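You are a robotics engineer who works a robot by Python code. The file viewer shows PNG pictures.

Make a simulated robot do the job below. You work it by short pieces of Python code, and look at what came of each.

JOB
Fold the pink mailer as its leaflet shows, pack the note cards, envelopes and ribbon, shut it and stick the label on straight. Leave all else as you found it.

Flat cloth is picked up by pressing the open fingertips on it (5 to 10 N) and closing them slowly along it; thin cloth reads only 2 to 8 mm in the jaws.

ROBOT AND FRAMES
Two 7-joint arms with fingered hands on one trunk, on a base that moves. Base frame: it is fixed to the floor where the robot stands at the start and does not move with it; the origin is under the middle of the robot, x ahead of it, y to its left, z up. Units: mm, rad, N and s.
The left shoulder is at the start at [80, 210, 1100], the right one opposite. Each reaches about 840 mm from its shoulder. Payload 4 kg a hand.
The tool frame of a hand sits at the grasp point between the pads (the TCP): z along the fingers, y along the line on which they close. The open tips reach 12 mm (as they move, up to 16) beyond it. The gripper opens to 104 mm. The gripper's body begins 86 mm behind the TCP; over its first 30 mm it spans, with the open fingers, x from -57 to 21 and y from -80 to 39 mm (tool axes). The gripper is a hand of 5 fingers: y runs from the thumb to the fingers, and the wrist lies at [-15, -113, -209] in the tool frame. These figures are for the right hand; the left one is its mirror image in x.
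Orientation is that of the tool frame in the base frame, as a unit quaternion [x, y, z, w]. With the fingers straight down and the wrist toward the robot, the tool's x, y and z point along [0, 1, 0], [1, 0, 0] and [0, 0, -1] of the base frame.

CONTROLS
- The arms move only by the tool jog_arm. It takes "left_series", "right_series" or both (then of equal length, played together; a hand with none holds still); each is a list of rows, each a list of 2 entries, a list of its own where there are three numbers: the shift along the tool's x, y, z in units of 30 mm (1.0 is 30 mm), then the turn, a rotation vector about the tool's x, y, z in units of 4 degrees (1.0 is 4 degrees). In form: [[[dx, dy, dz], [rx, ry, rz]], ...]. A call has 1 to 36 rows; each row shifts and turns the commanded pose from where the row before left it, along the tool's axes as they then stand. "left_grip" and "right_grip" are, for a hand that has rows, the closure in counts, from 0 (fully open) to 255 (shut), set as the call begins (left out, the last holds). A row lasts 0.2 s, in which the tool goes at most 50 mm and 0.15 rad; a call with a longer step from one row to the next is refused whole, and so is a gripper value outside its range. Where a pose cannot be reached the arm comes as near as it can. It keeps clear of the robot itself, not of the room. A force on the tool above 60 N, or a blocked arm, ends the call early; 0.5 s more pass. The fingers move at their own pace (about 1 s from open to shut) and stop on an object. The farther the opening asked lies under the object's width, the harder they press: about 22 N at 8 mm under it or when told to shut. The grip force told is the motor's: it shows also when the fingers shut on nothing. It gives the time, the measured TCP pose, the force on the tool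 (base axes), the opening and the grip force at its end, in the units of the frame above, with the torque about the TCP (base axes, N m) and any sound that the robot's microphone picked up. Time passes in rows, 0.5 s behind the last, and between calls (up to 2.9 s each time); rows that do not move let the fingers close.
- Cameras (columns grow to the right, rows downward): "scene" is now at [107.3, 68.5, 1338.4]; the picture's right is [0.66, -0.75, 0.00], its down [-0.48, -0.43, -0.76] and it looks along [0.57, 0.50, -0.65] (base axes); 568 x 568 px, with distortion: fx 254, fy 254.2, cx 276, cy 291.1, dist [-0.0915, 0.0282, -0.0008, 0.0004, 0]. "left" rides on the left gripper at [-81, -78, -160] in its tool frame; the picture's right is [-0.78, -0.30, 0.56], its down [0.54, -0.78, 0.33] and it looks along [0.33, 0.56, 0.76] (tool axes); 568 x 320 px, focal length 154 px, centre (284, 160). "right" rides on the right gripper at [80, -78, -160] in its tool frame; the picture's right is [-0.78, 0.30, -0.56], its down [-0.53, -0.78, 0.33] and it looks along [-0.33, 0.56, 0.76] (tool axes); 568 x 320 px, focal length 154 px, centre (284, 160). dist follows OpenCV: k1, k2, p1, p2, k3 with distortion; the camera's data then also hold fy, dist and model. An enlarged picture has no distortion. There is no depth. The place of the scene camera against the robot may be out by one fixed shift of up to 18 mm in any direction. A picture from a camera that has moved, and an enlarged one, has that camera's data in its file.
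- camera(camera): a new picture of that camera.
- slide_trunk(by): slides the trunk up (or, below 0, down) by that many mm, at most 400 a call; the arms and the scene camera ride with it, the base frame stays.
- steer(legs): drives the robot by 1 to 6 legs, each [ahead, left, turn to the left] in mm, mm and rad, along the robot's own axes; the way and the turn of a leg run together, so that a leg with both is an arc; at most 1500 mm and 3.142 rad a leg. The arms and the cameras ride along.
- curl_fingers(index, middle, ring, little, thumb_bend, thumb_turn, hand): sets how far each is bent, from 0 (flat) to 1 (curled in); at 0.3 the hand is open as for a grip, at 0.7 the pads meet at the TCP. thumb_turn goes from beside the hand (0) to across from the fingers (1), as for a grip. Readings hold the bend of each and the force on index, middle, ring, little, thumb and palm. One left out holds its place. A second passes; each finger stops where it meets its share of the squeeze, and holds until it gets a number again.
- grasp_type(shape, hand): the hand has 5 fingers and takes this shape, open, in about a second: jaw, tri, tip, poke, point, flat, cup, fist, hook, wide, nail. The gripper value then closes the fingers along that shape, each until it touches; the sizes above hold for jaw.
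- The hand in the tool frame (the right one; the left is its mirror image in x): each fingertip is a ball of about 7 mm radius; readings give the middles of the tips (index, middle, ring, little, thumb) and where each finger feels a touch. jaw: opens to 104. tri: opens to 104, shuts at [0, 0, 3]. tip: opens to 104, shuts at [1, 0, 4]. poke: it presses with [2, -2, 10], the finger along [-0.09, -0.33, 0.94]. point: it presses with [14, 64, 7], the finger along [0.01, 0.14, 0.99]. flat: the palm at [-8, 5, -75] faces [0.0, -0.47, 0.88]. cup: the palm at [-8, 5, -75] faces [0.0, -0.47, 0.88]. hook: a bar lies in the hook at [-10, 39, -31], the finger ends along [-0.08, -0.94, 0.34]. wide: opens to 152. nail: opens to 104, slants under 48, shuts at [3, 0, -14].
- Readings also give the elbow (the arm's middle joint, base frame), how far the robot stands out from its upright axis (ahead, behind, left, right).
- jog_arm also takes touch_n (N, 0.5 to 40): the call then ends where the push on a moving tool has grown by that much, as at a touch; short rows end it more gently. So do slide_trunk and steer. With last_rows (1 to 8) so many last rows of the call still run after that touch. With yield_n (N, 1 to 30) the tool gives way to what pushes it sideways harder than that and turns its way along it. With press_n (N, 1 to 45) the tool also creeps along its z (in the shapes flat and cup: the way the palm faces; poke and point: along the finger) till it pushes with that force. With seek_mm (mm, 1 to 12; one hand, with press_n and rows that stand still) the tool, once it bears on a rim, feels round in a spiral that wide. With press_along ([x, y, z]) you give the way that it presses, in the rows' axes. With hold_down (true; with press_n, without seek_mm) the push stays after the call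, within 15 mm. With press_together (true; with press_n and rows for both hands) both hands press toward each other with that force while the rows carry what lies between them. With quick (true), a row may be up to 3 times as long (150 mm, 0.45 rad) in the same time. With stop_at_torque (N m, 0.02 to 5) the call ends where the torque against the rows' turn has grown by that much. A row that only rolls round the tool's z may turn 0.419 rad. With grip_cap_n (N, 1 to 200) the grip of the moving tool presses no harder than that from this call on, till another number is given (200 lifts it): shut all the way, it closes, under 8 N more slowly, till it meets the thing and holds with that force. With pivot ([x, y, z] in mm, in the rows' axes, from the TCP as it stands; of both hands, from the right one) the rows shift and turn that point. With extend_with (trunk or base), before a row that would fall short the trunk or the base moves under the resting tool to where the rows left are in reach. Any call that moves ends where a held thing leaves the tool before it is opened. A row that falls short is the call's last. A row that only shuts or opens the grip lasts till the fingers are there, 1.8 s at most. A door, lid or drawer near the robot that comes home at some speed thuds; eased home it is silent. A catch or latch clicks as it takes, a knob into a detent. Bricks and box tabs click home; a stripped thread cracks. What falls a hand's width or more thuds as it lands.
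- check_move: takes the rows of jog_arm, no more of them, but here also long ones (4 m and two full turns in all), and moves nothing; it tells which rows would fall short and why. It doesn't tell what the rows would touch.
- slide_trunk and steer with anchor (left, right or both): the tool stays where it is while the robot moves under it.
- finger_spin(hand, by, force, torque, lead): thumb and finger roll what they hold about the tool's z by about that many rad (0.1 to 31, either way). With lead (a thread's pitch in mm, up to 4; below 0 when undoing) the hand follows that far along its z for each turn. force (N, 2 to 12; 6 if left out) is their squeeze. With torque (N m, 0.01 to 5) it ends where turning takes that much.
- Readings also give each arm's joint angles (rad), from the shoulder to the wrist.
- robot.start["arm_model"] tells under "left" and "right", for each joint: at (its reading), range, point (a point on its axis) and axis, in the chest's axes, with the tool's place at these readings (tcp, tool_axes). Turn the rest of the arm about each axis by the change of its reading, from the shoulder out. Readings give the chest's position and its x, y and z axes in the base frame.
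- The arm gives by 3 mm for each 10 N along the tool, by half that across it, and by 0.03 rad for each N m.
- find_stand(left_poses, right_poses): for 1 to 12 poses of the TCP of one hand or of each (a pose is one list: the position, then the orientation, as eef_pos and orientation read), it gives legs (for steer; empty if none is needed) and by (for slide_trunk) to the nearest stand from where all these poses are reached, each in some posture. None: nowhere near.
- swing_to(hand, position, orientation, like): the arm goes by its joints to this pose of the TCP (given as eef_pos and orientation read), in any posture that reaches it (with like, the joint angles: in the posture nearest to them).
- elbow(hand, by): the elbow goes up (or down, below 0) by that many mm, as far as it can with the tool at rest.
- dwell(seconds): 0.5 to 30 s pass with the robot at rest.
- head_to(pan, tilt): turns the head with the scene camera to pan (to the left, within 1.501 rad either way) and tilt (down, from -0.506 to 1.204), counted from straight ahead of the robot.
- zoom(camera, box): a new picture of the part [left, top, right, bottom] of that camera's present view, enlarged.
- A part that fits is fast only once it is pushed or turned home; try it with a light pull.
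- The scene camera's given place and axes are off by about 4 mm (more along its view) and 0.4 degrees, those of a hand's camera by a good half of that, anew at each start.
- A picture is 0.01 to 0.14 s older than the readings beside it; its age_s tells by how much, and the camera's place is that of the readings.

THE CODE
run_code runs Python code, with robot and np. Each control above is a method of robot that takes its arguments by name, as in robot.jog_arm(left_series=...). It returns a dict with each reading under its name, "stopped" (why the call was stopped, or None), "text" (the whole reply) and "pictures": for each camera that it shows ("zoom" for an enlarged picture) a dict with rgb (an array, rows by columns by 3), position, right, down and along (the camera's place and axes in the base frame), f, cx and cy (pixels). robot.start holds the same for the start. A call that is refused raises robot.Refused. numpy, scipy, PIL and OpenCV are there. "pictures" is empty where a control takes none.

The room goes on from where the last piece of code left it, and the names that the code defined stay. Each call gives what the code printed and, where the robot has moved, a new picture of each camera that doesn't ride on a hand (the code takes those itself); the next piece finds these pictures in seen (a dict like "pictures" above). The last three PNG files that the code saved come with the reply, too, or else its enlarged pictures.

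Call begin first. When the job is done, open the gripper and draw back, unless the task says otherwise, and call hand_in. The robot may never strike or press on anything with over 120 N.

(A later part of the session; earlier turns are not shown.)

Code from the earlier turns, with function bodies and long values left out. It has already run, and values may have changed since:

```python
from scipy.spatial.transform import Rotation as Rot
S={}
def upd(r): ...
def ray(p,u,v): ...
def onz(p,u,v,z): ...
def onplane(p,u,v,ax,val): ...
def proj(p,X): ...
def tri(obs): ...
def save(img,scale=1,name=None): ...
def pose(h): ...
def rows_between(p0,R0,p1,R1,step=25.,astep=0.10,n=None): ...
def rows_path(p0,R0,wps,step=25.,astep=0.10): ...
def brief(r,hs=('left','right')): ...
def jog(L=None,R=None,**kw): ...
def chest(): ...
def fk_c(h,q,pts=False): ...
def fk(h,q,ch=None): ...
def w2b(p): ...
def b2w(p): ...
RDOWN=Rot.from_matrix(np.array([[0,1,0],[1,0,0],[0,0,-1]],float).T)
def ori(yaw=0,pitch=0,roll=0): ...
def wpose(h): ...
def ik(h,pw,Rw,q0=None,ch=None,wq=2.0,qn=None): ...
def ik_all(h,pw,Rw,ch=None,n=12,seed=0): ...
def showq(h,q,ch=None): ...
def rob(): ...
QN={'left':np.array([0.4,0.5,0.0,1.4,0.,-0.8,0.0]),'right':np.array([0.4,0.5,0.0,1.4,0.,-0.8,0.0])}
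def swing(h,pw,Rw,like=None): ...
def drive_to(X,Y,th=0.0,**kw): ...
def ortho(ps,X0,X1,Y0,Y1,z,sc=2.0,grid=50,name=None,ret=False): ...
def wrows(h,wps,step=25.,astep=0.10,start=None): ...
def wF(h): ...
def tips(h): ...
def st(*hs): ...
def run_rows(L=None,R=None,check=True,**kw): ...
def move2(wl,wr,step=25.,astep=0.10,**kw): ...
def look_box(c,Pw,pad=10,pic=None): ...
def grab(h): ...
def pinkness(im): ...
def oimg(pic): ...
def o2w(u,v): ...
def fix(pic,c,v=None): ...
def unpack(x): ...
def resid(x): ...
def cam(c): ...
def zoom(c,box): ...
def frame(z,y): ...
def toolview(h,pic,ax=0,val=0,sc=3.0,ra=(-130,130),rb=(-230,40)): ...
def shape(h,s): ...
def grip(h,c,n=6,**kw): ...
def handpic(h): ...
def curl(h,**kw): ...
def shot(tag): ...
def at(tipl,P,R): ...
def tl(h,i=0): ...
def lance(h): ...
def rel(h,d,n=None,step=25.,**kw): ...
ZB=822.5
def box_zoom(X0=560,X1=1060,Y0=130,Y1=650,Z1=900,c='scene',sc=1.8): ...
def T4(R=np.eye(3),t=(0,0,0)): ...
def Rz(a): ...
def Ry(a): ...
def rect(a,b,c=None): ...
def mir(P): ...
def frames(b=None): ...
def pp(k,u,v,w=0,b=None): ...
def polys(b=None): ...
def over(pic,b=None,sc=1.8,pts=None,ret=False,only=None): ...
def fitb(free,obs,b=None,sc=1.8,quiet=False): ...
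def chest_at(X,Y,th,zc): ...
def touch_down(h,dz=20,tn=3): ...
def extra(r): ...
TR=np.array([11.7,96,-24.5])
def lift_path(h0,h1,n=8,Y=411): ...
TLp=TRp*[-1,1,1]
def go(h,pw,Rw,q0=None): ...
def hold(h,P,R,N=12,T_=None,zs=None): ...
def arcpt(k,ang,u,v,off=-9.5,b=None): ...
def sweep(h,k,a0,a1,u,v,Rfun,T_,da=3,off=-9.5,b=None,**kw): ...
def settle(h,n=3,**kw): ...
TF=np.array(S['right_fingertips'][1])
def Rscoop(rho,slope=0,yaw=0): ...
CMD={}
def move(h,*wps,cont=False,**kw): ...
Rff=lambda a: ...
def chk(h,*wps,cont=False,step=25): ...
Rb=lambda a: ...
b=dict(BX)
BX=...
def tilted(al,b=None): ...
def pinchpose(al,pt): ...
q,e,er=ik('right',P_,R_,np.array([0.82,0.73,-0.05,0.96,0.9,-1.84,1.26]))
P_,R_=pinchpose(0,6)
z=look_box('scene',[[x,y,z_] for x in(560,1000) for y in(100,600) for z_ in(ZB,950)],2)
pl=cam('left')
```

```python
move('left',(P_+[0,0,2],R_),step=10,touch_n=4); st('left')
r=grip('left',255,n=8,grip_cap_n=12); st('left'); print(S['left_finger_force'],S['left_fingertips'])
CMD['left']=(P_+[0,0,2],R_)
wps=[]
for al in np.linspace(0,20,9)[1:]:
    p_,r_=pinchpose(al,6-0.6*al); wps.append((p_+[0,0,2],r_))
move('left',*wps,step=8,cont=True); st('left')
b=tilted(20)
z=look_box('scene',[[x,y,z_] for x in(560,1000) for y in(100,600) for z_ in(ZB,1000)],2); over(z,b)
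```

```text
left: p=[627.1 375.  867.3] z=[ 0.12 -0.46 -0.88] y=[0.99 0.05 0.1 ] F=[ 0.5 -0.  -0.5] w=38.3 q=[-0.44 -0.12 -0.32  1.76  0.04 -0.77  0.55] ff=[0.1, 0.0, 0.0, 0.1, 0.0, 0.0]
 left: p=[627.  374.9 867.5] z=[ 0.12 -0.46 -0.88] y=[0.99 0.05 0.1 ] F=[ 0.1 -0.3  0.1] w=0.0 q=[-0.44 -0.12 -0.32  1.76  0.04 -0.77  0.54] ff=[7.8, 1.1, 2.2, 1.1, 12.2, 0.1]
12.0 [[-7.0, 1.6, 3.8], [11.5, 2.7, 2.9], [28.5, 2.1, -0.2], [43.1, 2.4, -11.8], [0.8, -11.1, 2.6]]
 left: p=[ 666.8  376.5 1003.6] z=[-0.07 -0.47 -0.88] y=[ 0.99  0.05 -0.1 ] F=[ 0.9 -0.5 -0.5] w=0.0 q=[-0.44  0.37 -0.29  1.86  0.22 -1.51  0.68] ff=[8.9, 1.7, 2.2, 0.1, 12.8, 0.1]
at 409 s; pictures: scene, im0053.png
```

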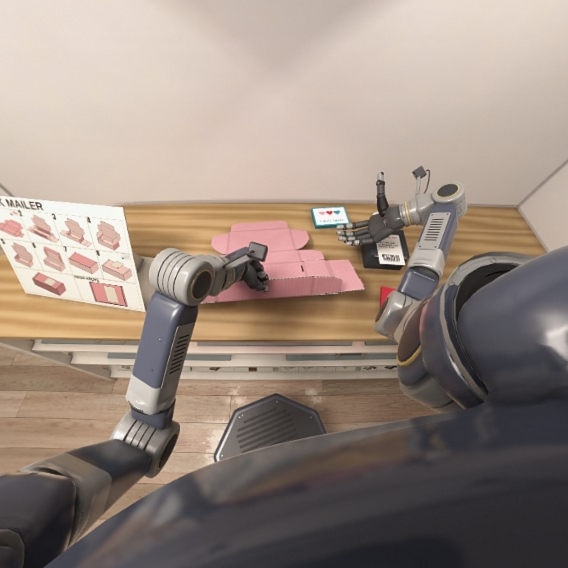

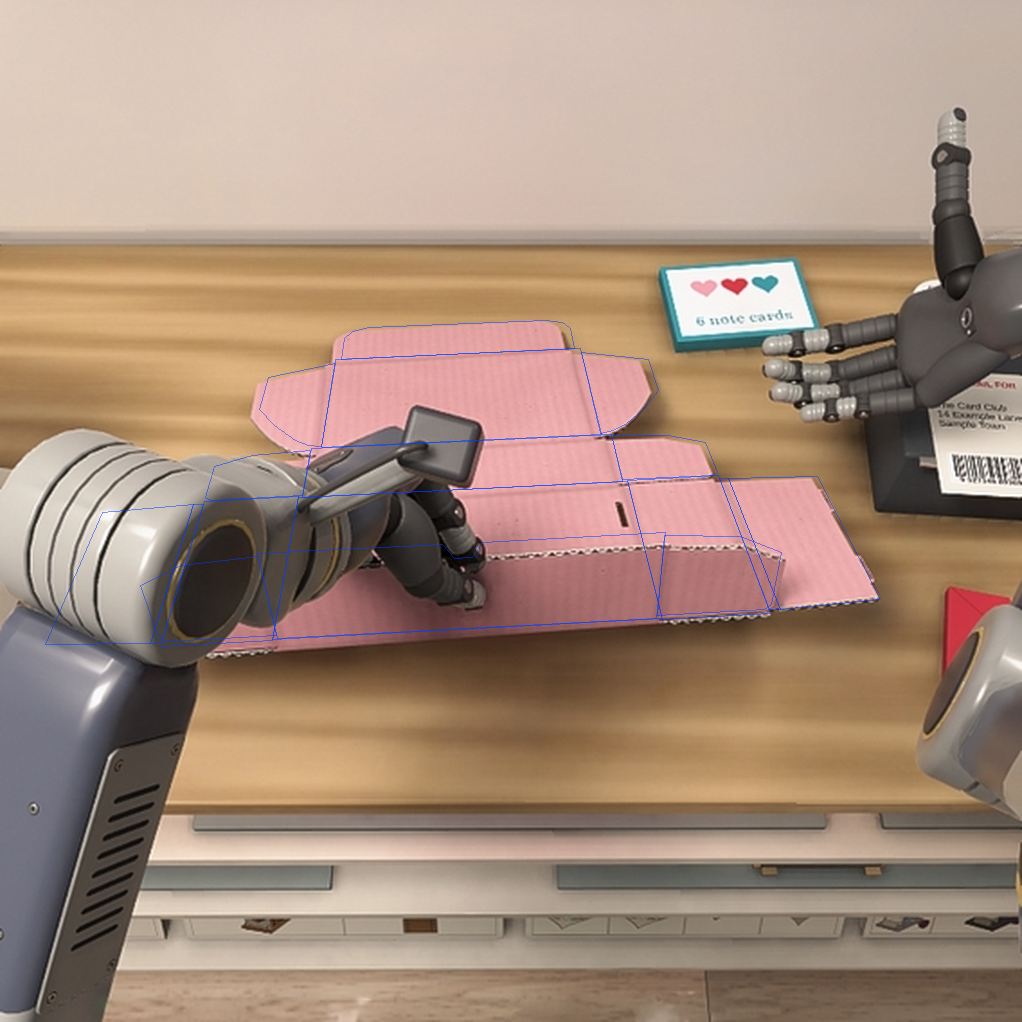

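```python
b=fitb(['x','y','z','yaw','pitch','back','front'],[(z,'dR',53,114,641,361),(z,'dR',53,62,650,391),(z,'lid',140,-103,571,349),(z,'dL',53,-114,257,384),(z,'dL',53,-62,251,416),(z,'iR',61,66.5,817,477),(z,'iR',61,-66.5,878,598),(z,'fR',67,-45,785,557),(z,'sR',64,-73.5,775,609),(z,'front',0,-110.5,274,652)],b)
for a in(('dR',53,62),('dR',38,35),('dR',53,114),('bR',67,45),('bR',42,58),('lid',42,-100),('tuck',57,0),('iR',61,66.5)): print(a,pp(*a,b=b).round(1))
Xm=pp('lid',42,-100,b=b)[0]
R_=Rscoop(0,0,3)
move('right',at(TF,[Xm,190,900],R_),at(TF,[Xm,195,848],R_),step=12); st('right'); print(tips('right'))
z=look_box('scene',[[x,y,z_] for x in(760,1000) for y in(0,320) for z_ in(ZB,950)],2); over(z,b)
pr=cam('right'); over(pr,b,2)
```

```text
{'x': 714.8, 'y': 381.7, 'z': 939.6, 'yaw': 4.5, 'pitch': 20.9, 'back': 1.3, 'front': 82.2} res [1.3 1.4 0.9 0.3 1.3 3.5 3.8 0.4 4.1 2.7]
('dR', 53, 62) [912.4 240.9 871.8]
('dR', 38, 35) [885.8 253.8 880.9]
('dR', 53, 114) [961.2 244.8 854.4]
('bR', 67, 45) [838.5 213.4 898.8]
('bR', 42, 58) [848.7 239.3 894.4]
('lid', 42, -100) [889.2 295.2 878.5]
('tuck', 57, 0) [1026.9  406.5  826.6]
('iR', 61, 66.5) [796.2 142.4 915.9]
 right: p=[901.3 190.  899.4] z=[-0.06  1.    0.  ] y=[ 0.  0. -1.] F=[0.1 0.2 0. ] w=154.3 q=[ 0.79  0.93 -0.08  0.32  0.89 -1.71  1.04] ff=[0.1, 0.0, 0.0, 0.0, 0.1, 0.0]
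[[ 907.16  193.98  848.2 ]
 [ 890.37  193.43  848.6 ]
 [ 873.41  190.36  846.1 ]
 [ 857.88  171.05  846.8 ]
 [1012.62  106.13  945.5 ]]
at 412 s; pictures: scene, im0054.png, im0055.png
```

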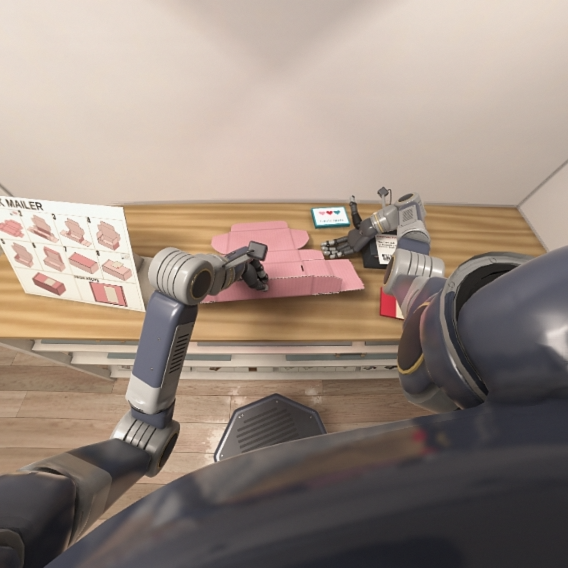

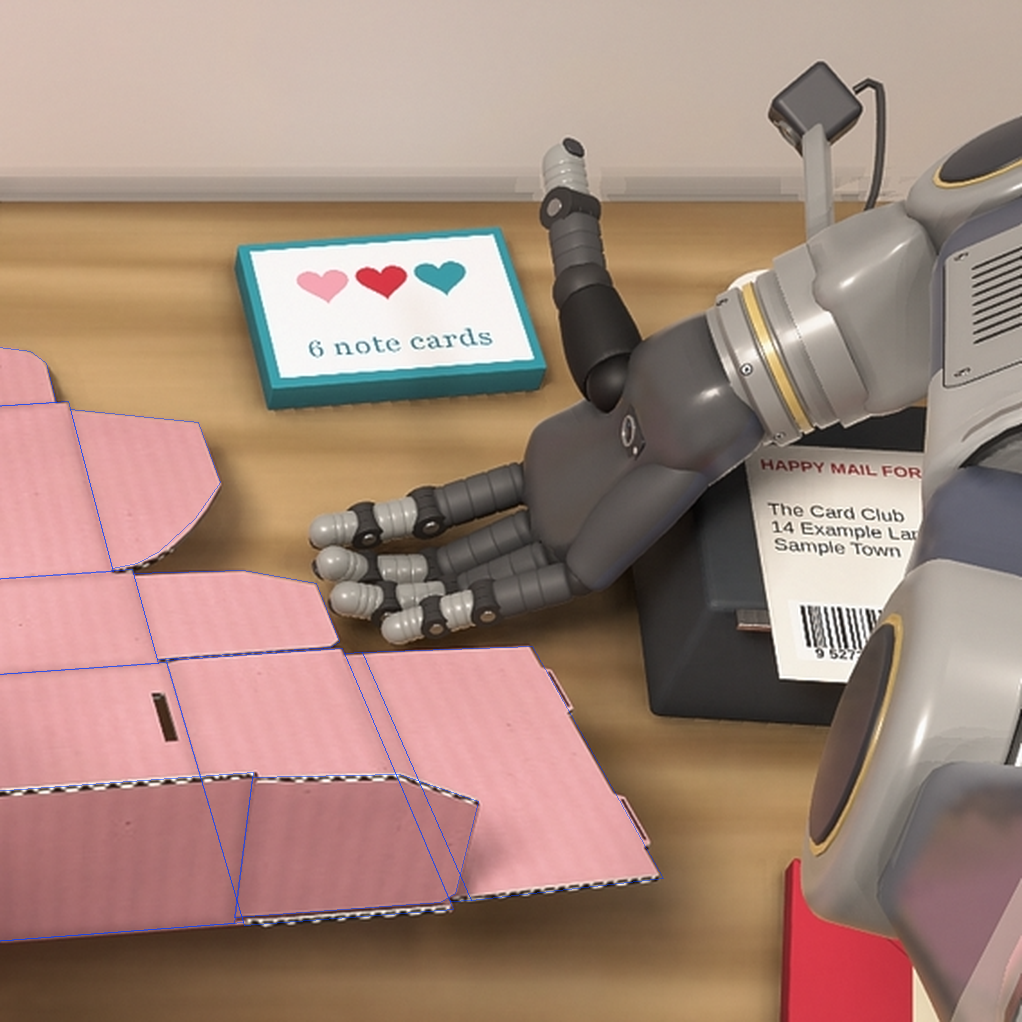

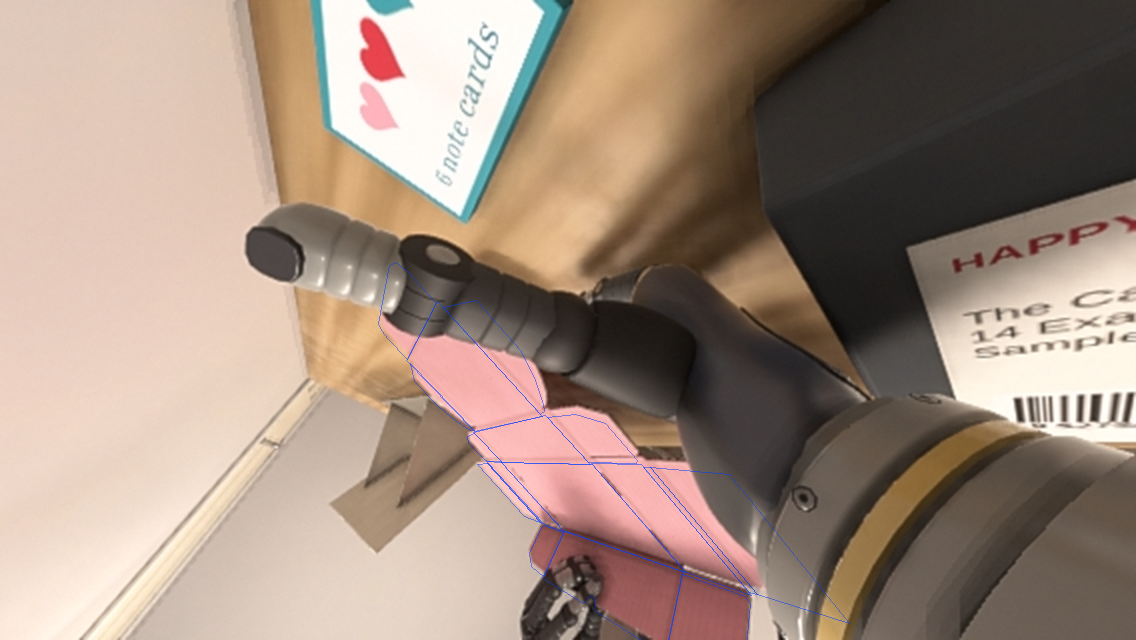

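```python
move('right',at(TF,[Xm-2,292,846],R_),step=8,touch_n=2.5); st('right'); print(tips('right'))
settle('right',index=0.47,middle=0.46,ring=0.46,little=0.3); st('right'); print(tips('right'))
z=look_box('scene',[[x,y,z_] for x in(760,1000) for y in(100,420) for z_ in(ZB,950)],2); over(z,b)
pl=cam('left'); over(pl,b,2)
```

```text
right: p=[897.9 290.1 897. ] z=[-0.06  1.    0.  ] y=[ 0.  0. -1.] F=[-0.2 -0.1 -0.8] w=154.3 q=[ 0.61  0.74 -0.05  0.63  0.92 -1.66  1.25] ff=[0.0, 0.0, 0.0, 0.1, 0.0, 0.0]
[[ 903.83  294.    845.8 ]
 [ 887.04  293.45  846.2 ]
 [ 870.08  290.38  843.7 ]
 [ 854.56  271.07  844.4 ]
 [1009.29  206.15  943.1 ]]
right [0.45, 0.46, 0.46, 0.3, 0.0, 0.0] [[6.1, 38.7, 4.8], [-11.3, 38.5, 4.0], [-27.6, 39.6, 0.3], [-44.5, 57.3, -18.9], [106.4, -46.1, -90.1]]
 right: p=[898.  289.6 897.3] z=[-0.05  1.    0.  ] y=[ 0.  0. -1.] F=[0.  0.5 0.1] w=147.3 q=[ 0.61  0.74 -0.05  0.63  0.92 -1.66  1.25] ff=[0.1, 0.0, 0.0, 0.0, 0.0, 0.0]
[[ 903.88  294.73  858.6 ]
 [ 886.54  293.04  858.8 ]
 [ 870.46  288.51  857.7 ]
 [ 854.56  268.47  840.  ]
 [1008.91  205.09  943.4 ]]
at 417 s; pictures: scene, im0056.png, im0057.png
```

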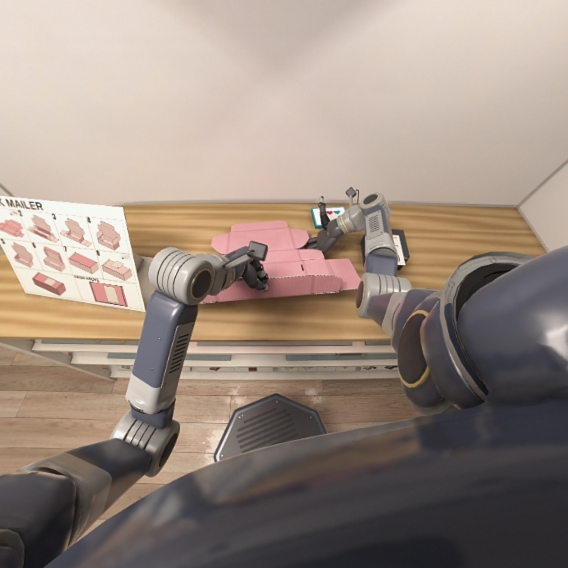

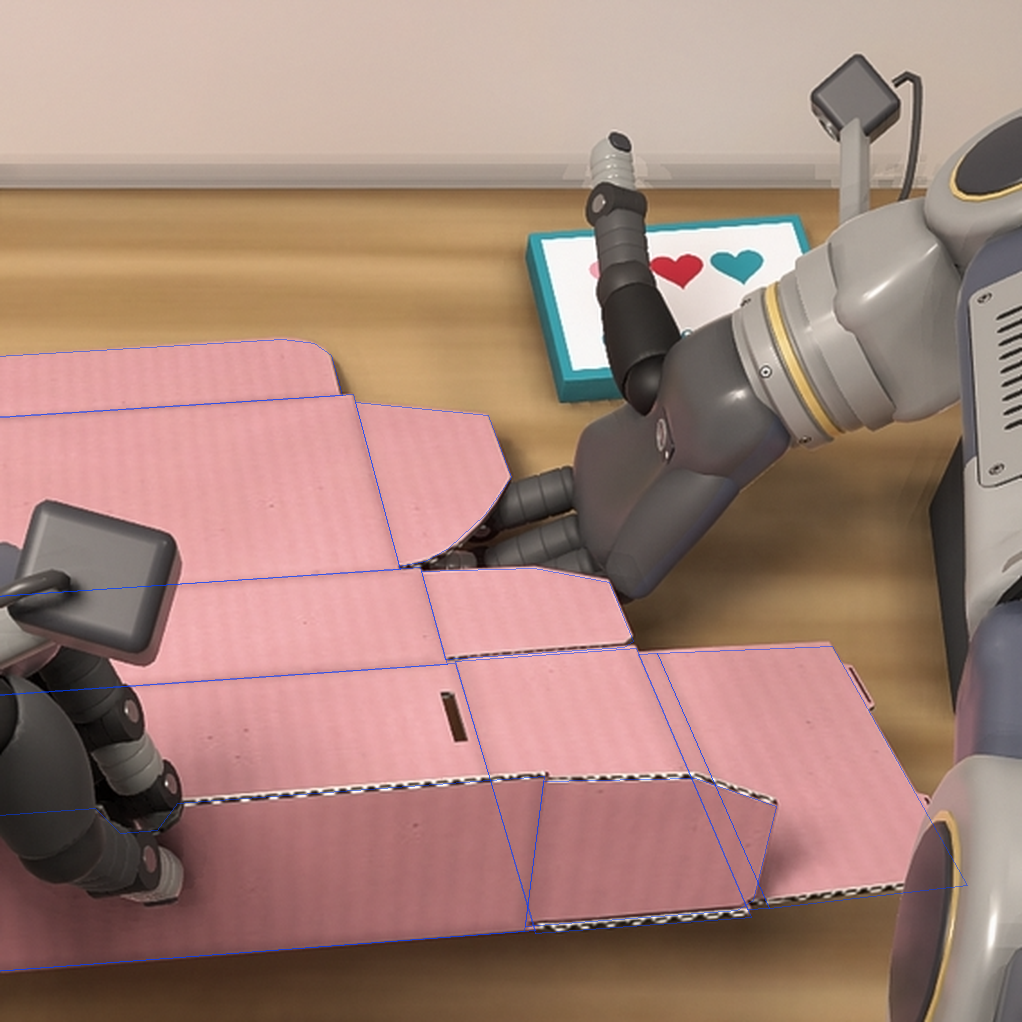

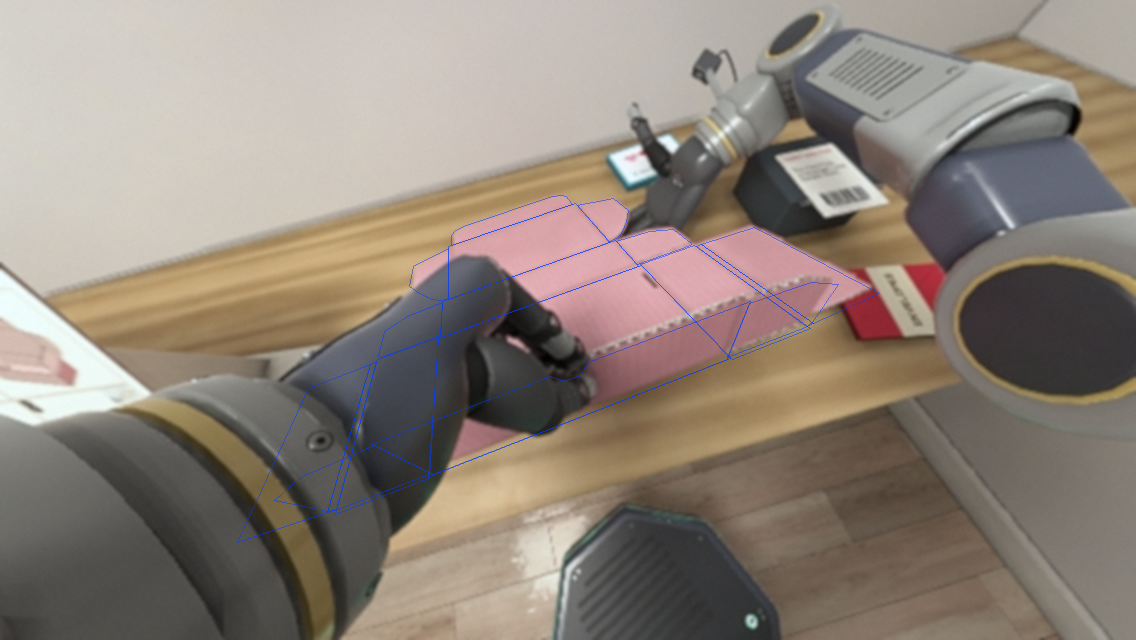

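```python
wps=[]
for al in np.linspace(20,0,9)[1:]:
    p_,r_=pinchpose(al,12-0.9*al); wps.append((p_+[-6*(1-al/20),0,2],r_))
move('left',*wps,step=7,cont=True); st()
grip('left',150,n=6); p_,r_=wpose('left'); move('left',(p_+[0,25,65],r_),step=12); st()
z=look_box('scene',[[x,y,z_] for x in(560,1000) for y in(100,600) for z_ in(ZB,1000)],2); b=dict(BX); b.update(pitch=-10,z=835); over(z,b)
```

```text
left: p=[621.1 376.  867. ] z=[ 0.21 -0.46 -0.87] y=[0.98 0.05 0.21] F=[ 0.6 -0.4  1.4] w=0.0 q=[-0.44 -0.2  -0.32  1.77 -0.02 -0.61  0.53] ff=[7.0, 2.5, 3.0, 0.0, 12.1, 0.0]
 right: p=[897.8 289.7 897.3] z=[-0.06  1.   -0.  ] y=[ 0. -0. -1.] F=[ 0.1  0.4 -0.6] w=146.0 q=[ 0.61  0.74 -0.05  0.63  0.92 -1.65  1.25] ff=[0.0, 0.0, 0.5, 0.0, 0.1, 0.0]
 left: p=[619.6 401.2 932. ] z=[ 0.21 -0.46 -0.87] y=[0.98 0.05 0.2 ] F=[ 0.1 -0.5 -0.2] w=41.9 q=[-0.42 -0.19 -0.26  1.98  0.08 -0.84  0.43] ff=[0.1, 0.0, 0.0, 0.0, 0.0, 0.0]
 right: p=[898.  289.7 897.3] z=[-0.05  1.   -0.  ] y=[ 0. -0. -1.] F=[-0.1  0.3  0. ] w=146.0 q=[ 0.61  0.75 -0.05  0.63  0.92 -1.66  1.25] ff=[0.1, 0.0, 0.4, 0.0, 0.0, 0.1]
at 427 s; pictures: scene, im0058.png
```

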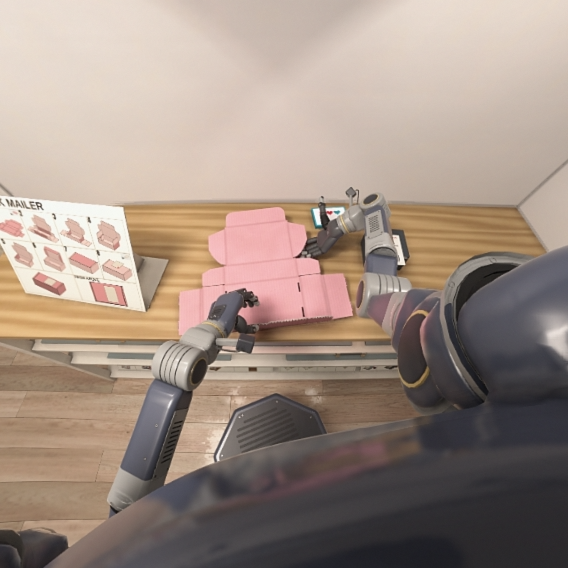

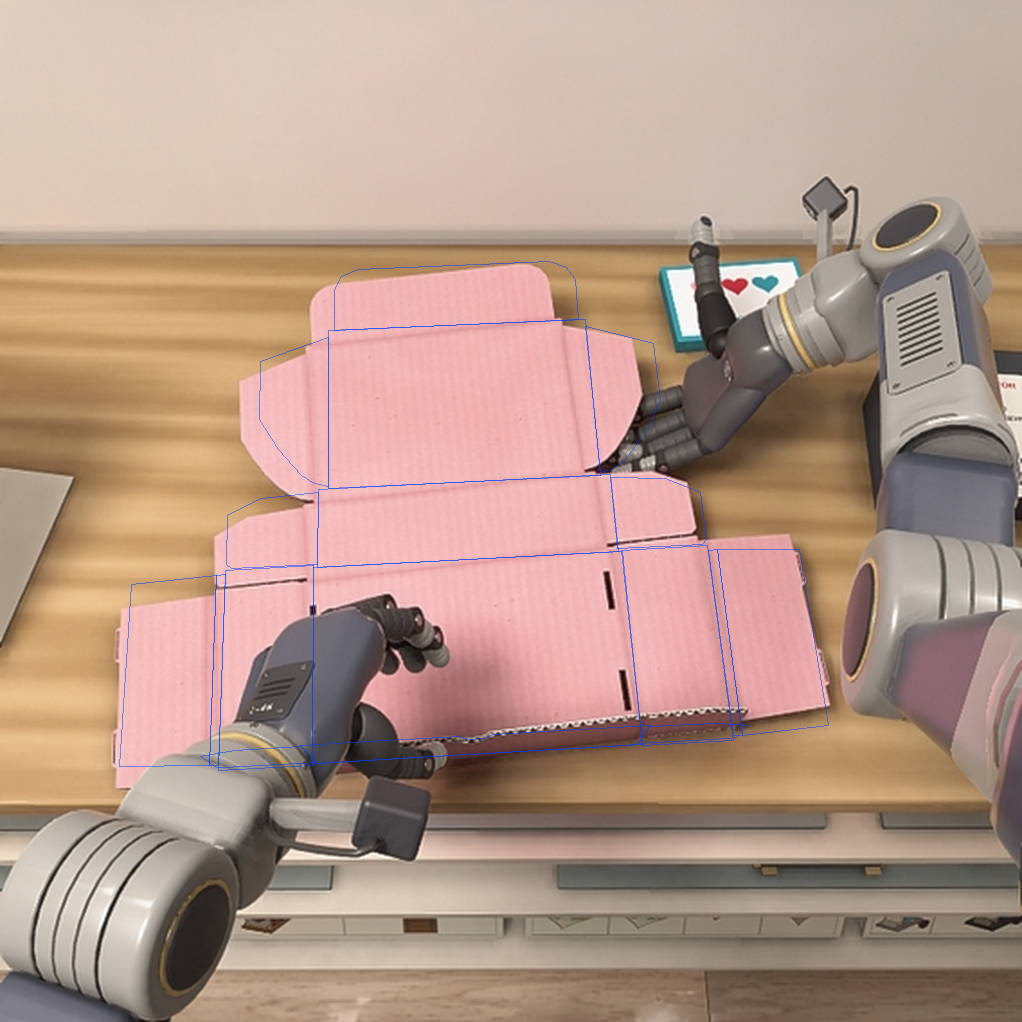

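```python
shape('left','poke')
RLh=ori(-62,18)
move('left',at(TLp,[690,375,920],RLh)); move('left',at(TLp,[690,375,848],RLh),step=12)
z=look_box('scene',[[x,y,z_] for x in(560,1000) for y in(100,600) for z_ in(ZB,1000)],2); over(z,b); st()
```

```text
left: p=[690.2 378.  848.3] z=[ 0.15 -0.27 -0.95] y=[ 0.45 -0.84  0.31] F=[ 1.3 -0.7  0.2] w=0.2 q=[-0.36  0.26 -0.16  1.32  0.89 -1.07 -1.17] ff=[0.1, 0.0, 0.0, 0.0, 0.0, 0.0]
 right: p=[898.3 290.1 897.2] z=[-0.05  1.   -0.  ] y=[ 0. -0. -1.] F=[0.5 0.3 0. ] w=146.0 q=[ 0.61  0.74 -0.05  0.63  0.92 -1.66  1.25] ff=[0.0, 0.2, 0.2, 0.1, 0.0, 0.0]
at 434 s; pictures: scene, im0059.png
```

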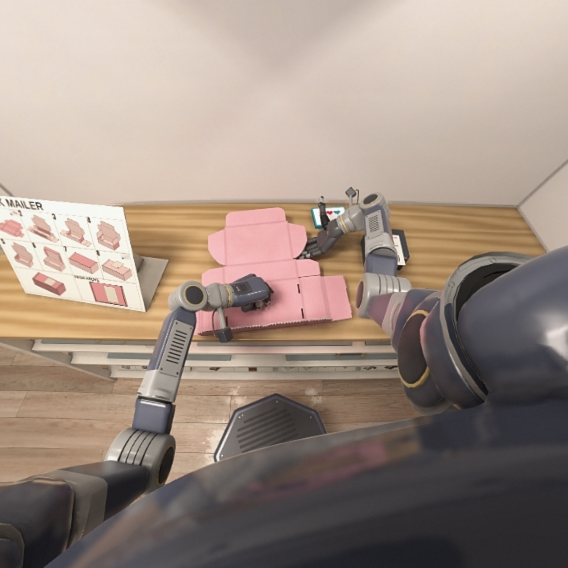

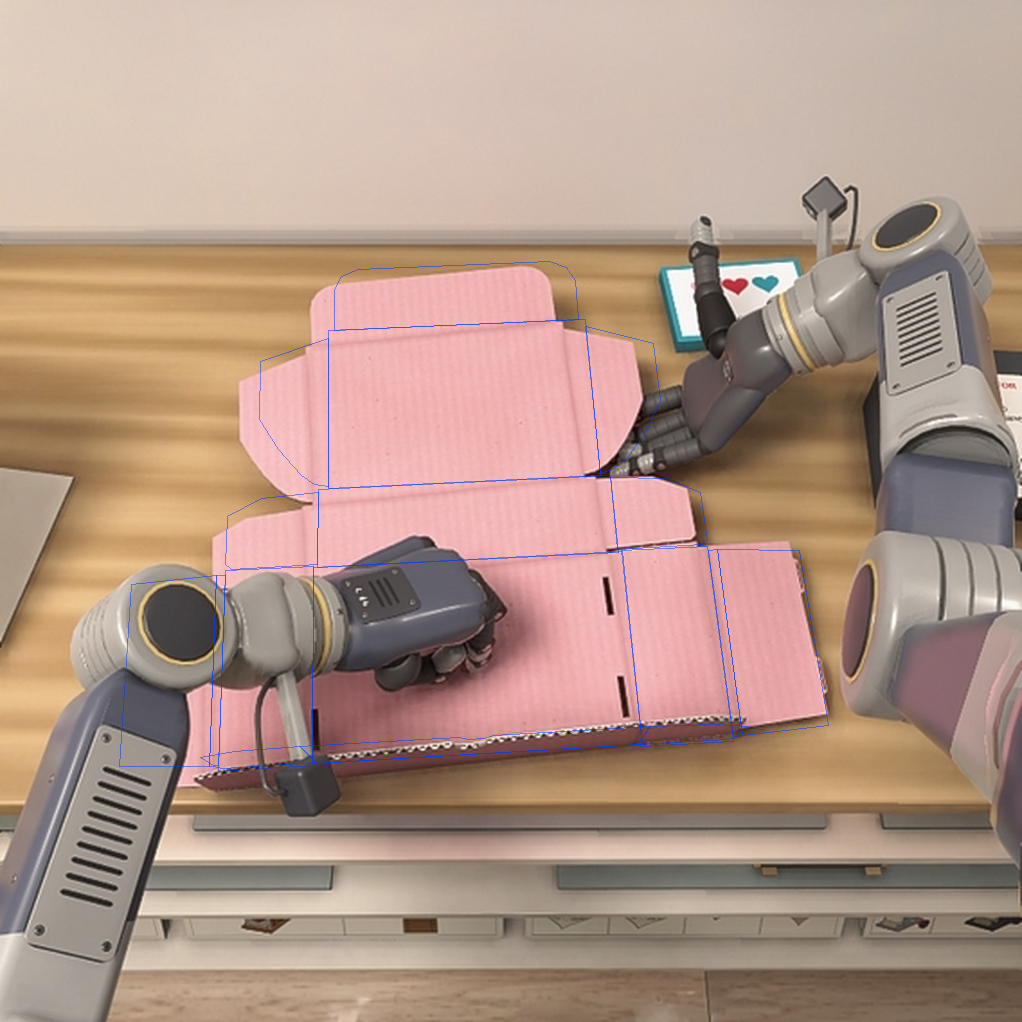

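```python
move('left',at(TLp,[690,375,832],RLh),step=2,cont=True); st()
p_,R_=wpose('right'); move('right',(p_+[-2,13,0],R_),step=3)
touch_down('left',8,2)
for i in range(4):
    f=S['left_finger forces'][0]
    if f>18: break
    rel('left',[0,0,-min(3,(20-f)/2.5)],n=3,check=False)
st(); print(tips('left')[0],tips('right'))
z=look_box('scene',[[x,y,z_] for x in(560,1000) for y in(100,600) for z_ in(ZB,1000)],2); b=dict(BX); b.update(back=20,yaw=5.5,x=695,y=384); over(z,b)
```

```text
left: p=[691.7 378.7 838.6] z=[ 0.15 -0.27 -0.95] y=[ 0.45 -0.84  0.31] F=[-0.7  1.   7.1] w=0.2 q=[-0.36  0.26 -0.16  1.29  0.91 -1.04 -1.2 ] ff=[7.7, 0.1, 0.0, 0.0, 0.0, 0.0]
 right: p=[898.3 290.2 897. ] z=[-0.06  1.   -0.  ] y=[ 0. -0. -1.] F=[ 1.  -0.6 -2.8] w=146.0 q=[ 0.61  0.74 -0.05  0.63  0.92 -1.65  1.25] ff=[0.1, 0.1, 2.8, 0.0, 0.1, 0.0]
  >> stopped in row 3 (left hand): the force on the tool changed by as much as was asked; the commanded pose now lies on the row's line, as far along as the tool got
 left: p=[691.1 379.1 830.8] z=[ 0.15 -0.27 -0.95] y=[ 0.45 -0.84  0.31] F=[-1.1  0.1 10.8] w=0.2 q=[-0.36  0.26 -0.16  1.26  0.92 -1.02 -1.22] ff=[10.3, 0.0, 0.0, 0.1, 0.0, 0.0]
 right: p=[896.1 301.6 897.8] z=[-0.05  1.   -0.  ] y=[ 0. -0. -1.] F=[ 0.8 -0.6 -2.1] w=146.0 q=[ 0.59  0.72 -0.04  0.67  0.92 -1.64  1.27] ff=[0.2, 0.0, 0.6, 2.2, 0.0, 0.0]
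[688.98 377.39 827.68] [[ 902.17  306.37  861.02]
 [ 885.01  305.14  860.57]
 [ 869.38  298.09  855.43]
 [ 850.53  278.94  839.58]
 [1007.09  217.34  944.24]]
at 444 s; pictures: scene, im0060.png
```

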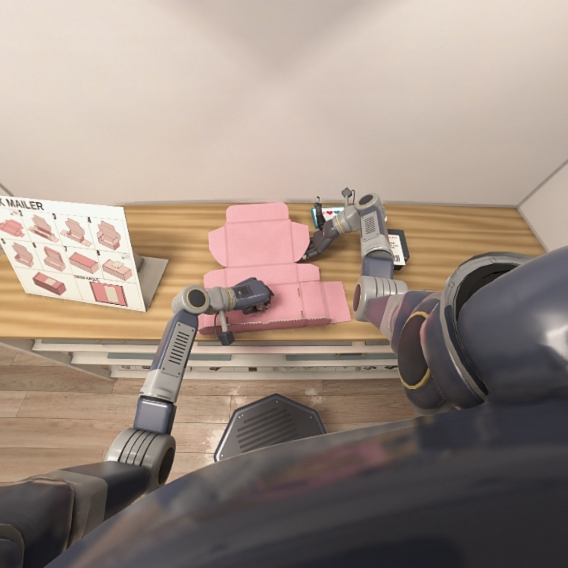

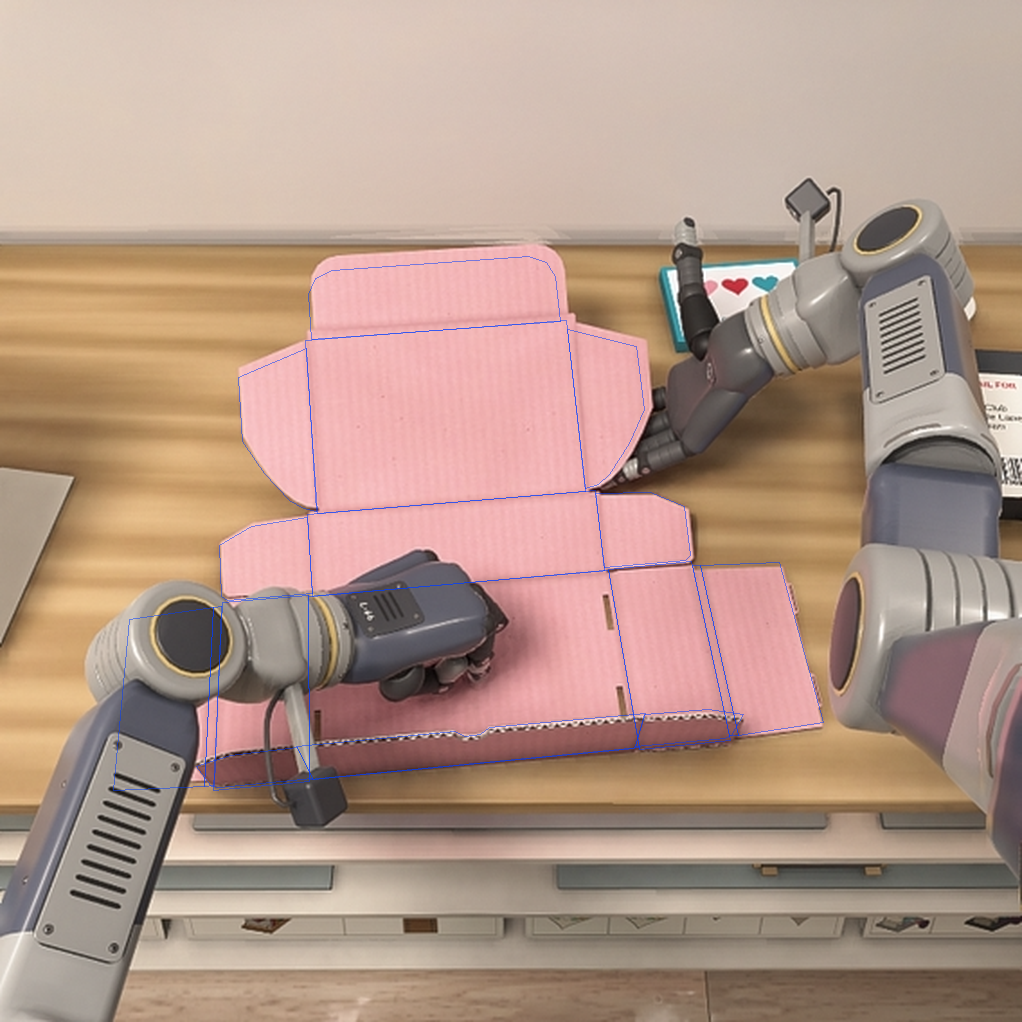

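```python
BX=fitb(['x','y','yaw','back','lid','front'],[(z,'iR',61,66.5,781,563),(z,'iR',61,-66.5,823,727),(z,'bR',67,45,688,508),(z,'bL',67,-45,219,546),(z,'lid',140,-103,574,314),(z,'dL',53,-114,237,372),(z,'fR',67,-45,743,717),(z,'fL',67,45,196,768),(z,'back',0,-110.5,606,571)],b)
def press_more(h,N,i=0):
    for k in range(4):
        f=S[h+'_finger forces'][i]
        if f>N-2: break
        rel(h,[0,0,-min(3,(N-f)/2.5)],n=3,check=False)
    print(h,S[h+'_finger forces'])
press_more('left',20)
TF=np.array([-11.3,38.5,4.0])
Rk=lambda a: Rscoop(np.interp(a,[22,27,37,47,57,100,120,145],[0,5,25,43,56,95,104,110]),np.interp(a,[0,70,100,145],[0,0,8,25]),BX['yaw'])
print(arcpt('back',25,112,-88),tips('right')[1])
CMD['right']=wpose('right')
for a0,a1 in((25,45),(45,70)): sweep('right','back',a0,a1,112,-88,Rk,TF,cont=True)
z=look_box('scene',[[x,y,z_] for x in(560,1000) for y in(100,600) for z_ in(ZB,1080)],2); b=dict(BX); b.update(back=68); over(z,b)
```

```text
{'x': 693.8, 'y': 383.5, 'yaw': 5.2, 'back': 24.1, 'lid': 0.6, 'front': 88.5} res [1.9 1.4 1.1 1.  2.5 1.1 0.9 0.8 1.9]
left [19.2, 0.1, 0.0, 0.1, 0.0, 0.0]
[878.82 311.9  861.22] [884.02 306.25 860.72]
Traceback (most recent call last):
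  File "code40", line 22, in sweep
    r=move(h,*[at(T_,arcpt(k,a,u,v,off,b),Rfun(a)),][:0],*[at(T_,arcpt(k,a,u,v,off,b),Rfun(a)) for a in np.linspace(a0,a1,n+1)[1:]],step=12,**kw)
                     ~~~~~^^^^^^^^^^^^^^^
  File "code40", line 18, in arcpt
    b=dict(b or BX); b[k]=ang; return pp(k,u,v,off,b)
                                      ~~^^^^^^^^^^^^^
  File "code27", line 30, in pp
    def pp(k,u,v,w=0,b=None): return (frames(b)[k]@np.array([u,v,w,1.]))[:3]
                                      ~~~~~~^^^
  File "code27", line 28, in frames
    if par: Fm[k]=Fm[par]@T4(Rz(d),(hp[0],hp[1],0))@T4(Ry(-b[k]))
                                                          ^^^^^
TypeError: bad operand type for unary -: 'tuple'
at 447 s; pictures: scene
```

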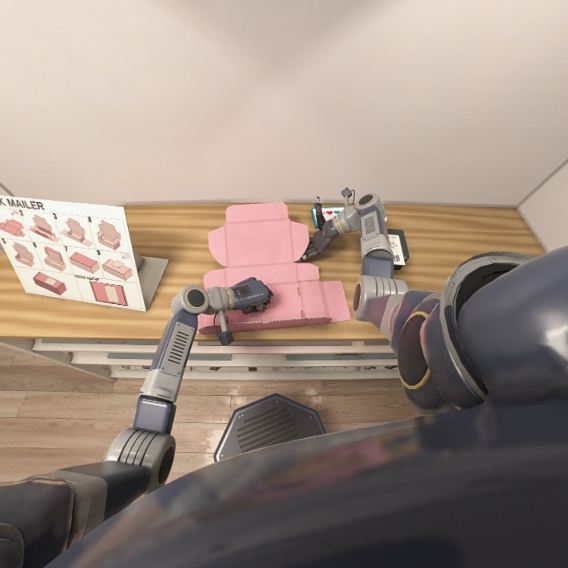

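```python
def sweep(h,k,a0,a1,u,v,Rfun,T_,da=3,off=-9.5,b=None,**kw):
    n=max(1,int(np.ceil(abs(a1-a0)/da)))
    r=move(h,*[at(T_,arcpt(k,a,u,v,off,b),Rfun(a)) for a in np.linspace(a0,a1,n+1)[1:]],step=12,**kw)
    print(k,a1,'tip',tips(h)[0].round(1),'ff',S['left_finger forces'],S['right_finger forces'],'F',wF(h).round(1)); return r
for a0,a1 in((25,45),(45,70)): sweep('right','back',a0,a1,112,-88,Rk,TF,cont=True)
z=look_box('scene',[[x,y,z_] for x in(560,1000) for y in(100,600) for z_ in(ZB,1080)],2); b=dict(BX); b.update(back=68); over(z,b)
```

```text
back 45 tip [871.7 310.9 907.3] ff [19.1, 0.1, 0.0, 0.1, 0.1, 0.1] [1.2, 0.7, 0.0, 0.1, 0.0, 0.1] F [ 2.2  0.4 -0.5]
back 70 tip [827.7 307.3 942.3] ff [18.8, 0.0, 0.1, 0.1, 0.0, 0.0] [0.5, 0.0, 1.4, 0.0, 0.0, 0.1] F [ 1.8 -0.8 -2. ]
at 451 s; pictures: scene, im0061.png
```

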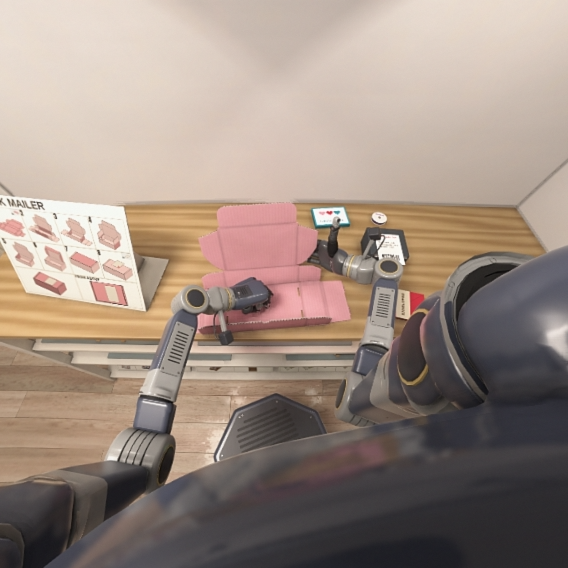

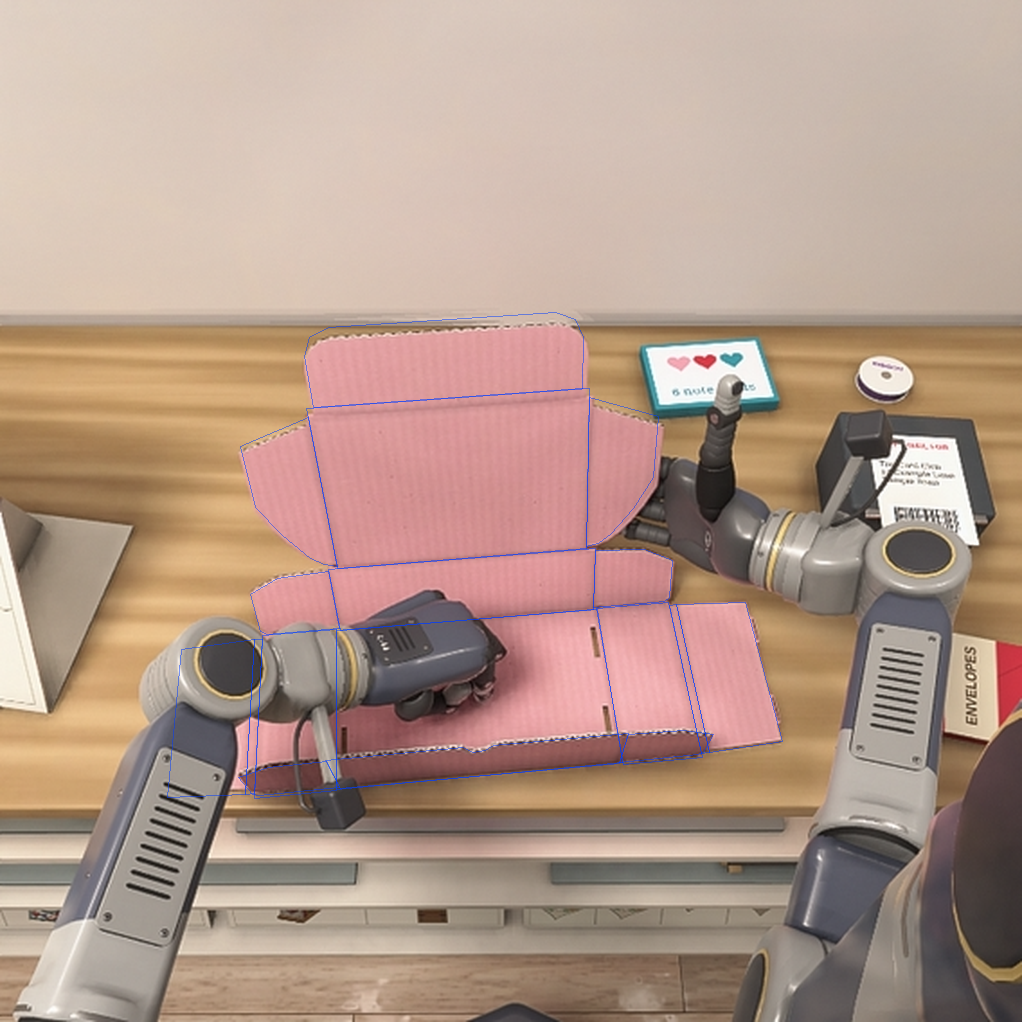

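```python
sweep('right','back',70,92,112,-88,Rk,TF,cont=True)
z=look_box('scene',[[x,y,z_] for x in(560,1000) for y in(100,600) for z_ in(ZB,1080)],2); b=dict(BX); b.update(back=92); over(z,b)
sweep('right','back',92,42,112,-88,Rk,TF,cont=True,da=5)
z=look_box('scene',[[x,y,z_] for x in(560,1000) for y in(100,600) for z_ in(ZB,1080)],2); b=dict(BX); b.update(back=48); over(z,b)
```

```text
back 92 tip [778.4 303.9 953.9] ff [18.5, 0.1, 0.1, 0.1, 0.0, 0.0] [0.4, 0.3, 0.7, 0.0, 0.0, 0.0] F [ 1.3  0.6 -0.1]
back 42 tip [878.4 309.1 901.9] ff [18.5, 0.0, 0.1, 0.0, 0.1, 0.0] [0.1, 0.0, 0.0, 0.1, 0.0, 0.0] F [ 1.1 -0.   0. ]
at 457 s; pictures: scene, im0062.png, im0063.png
```

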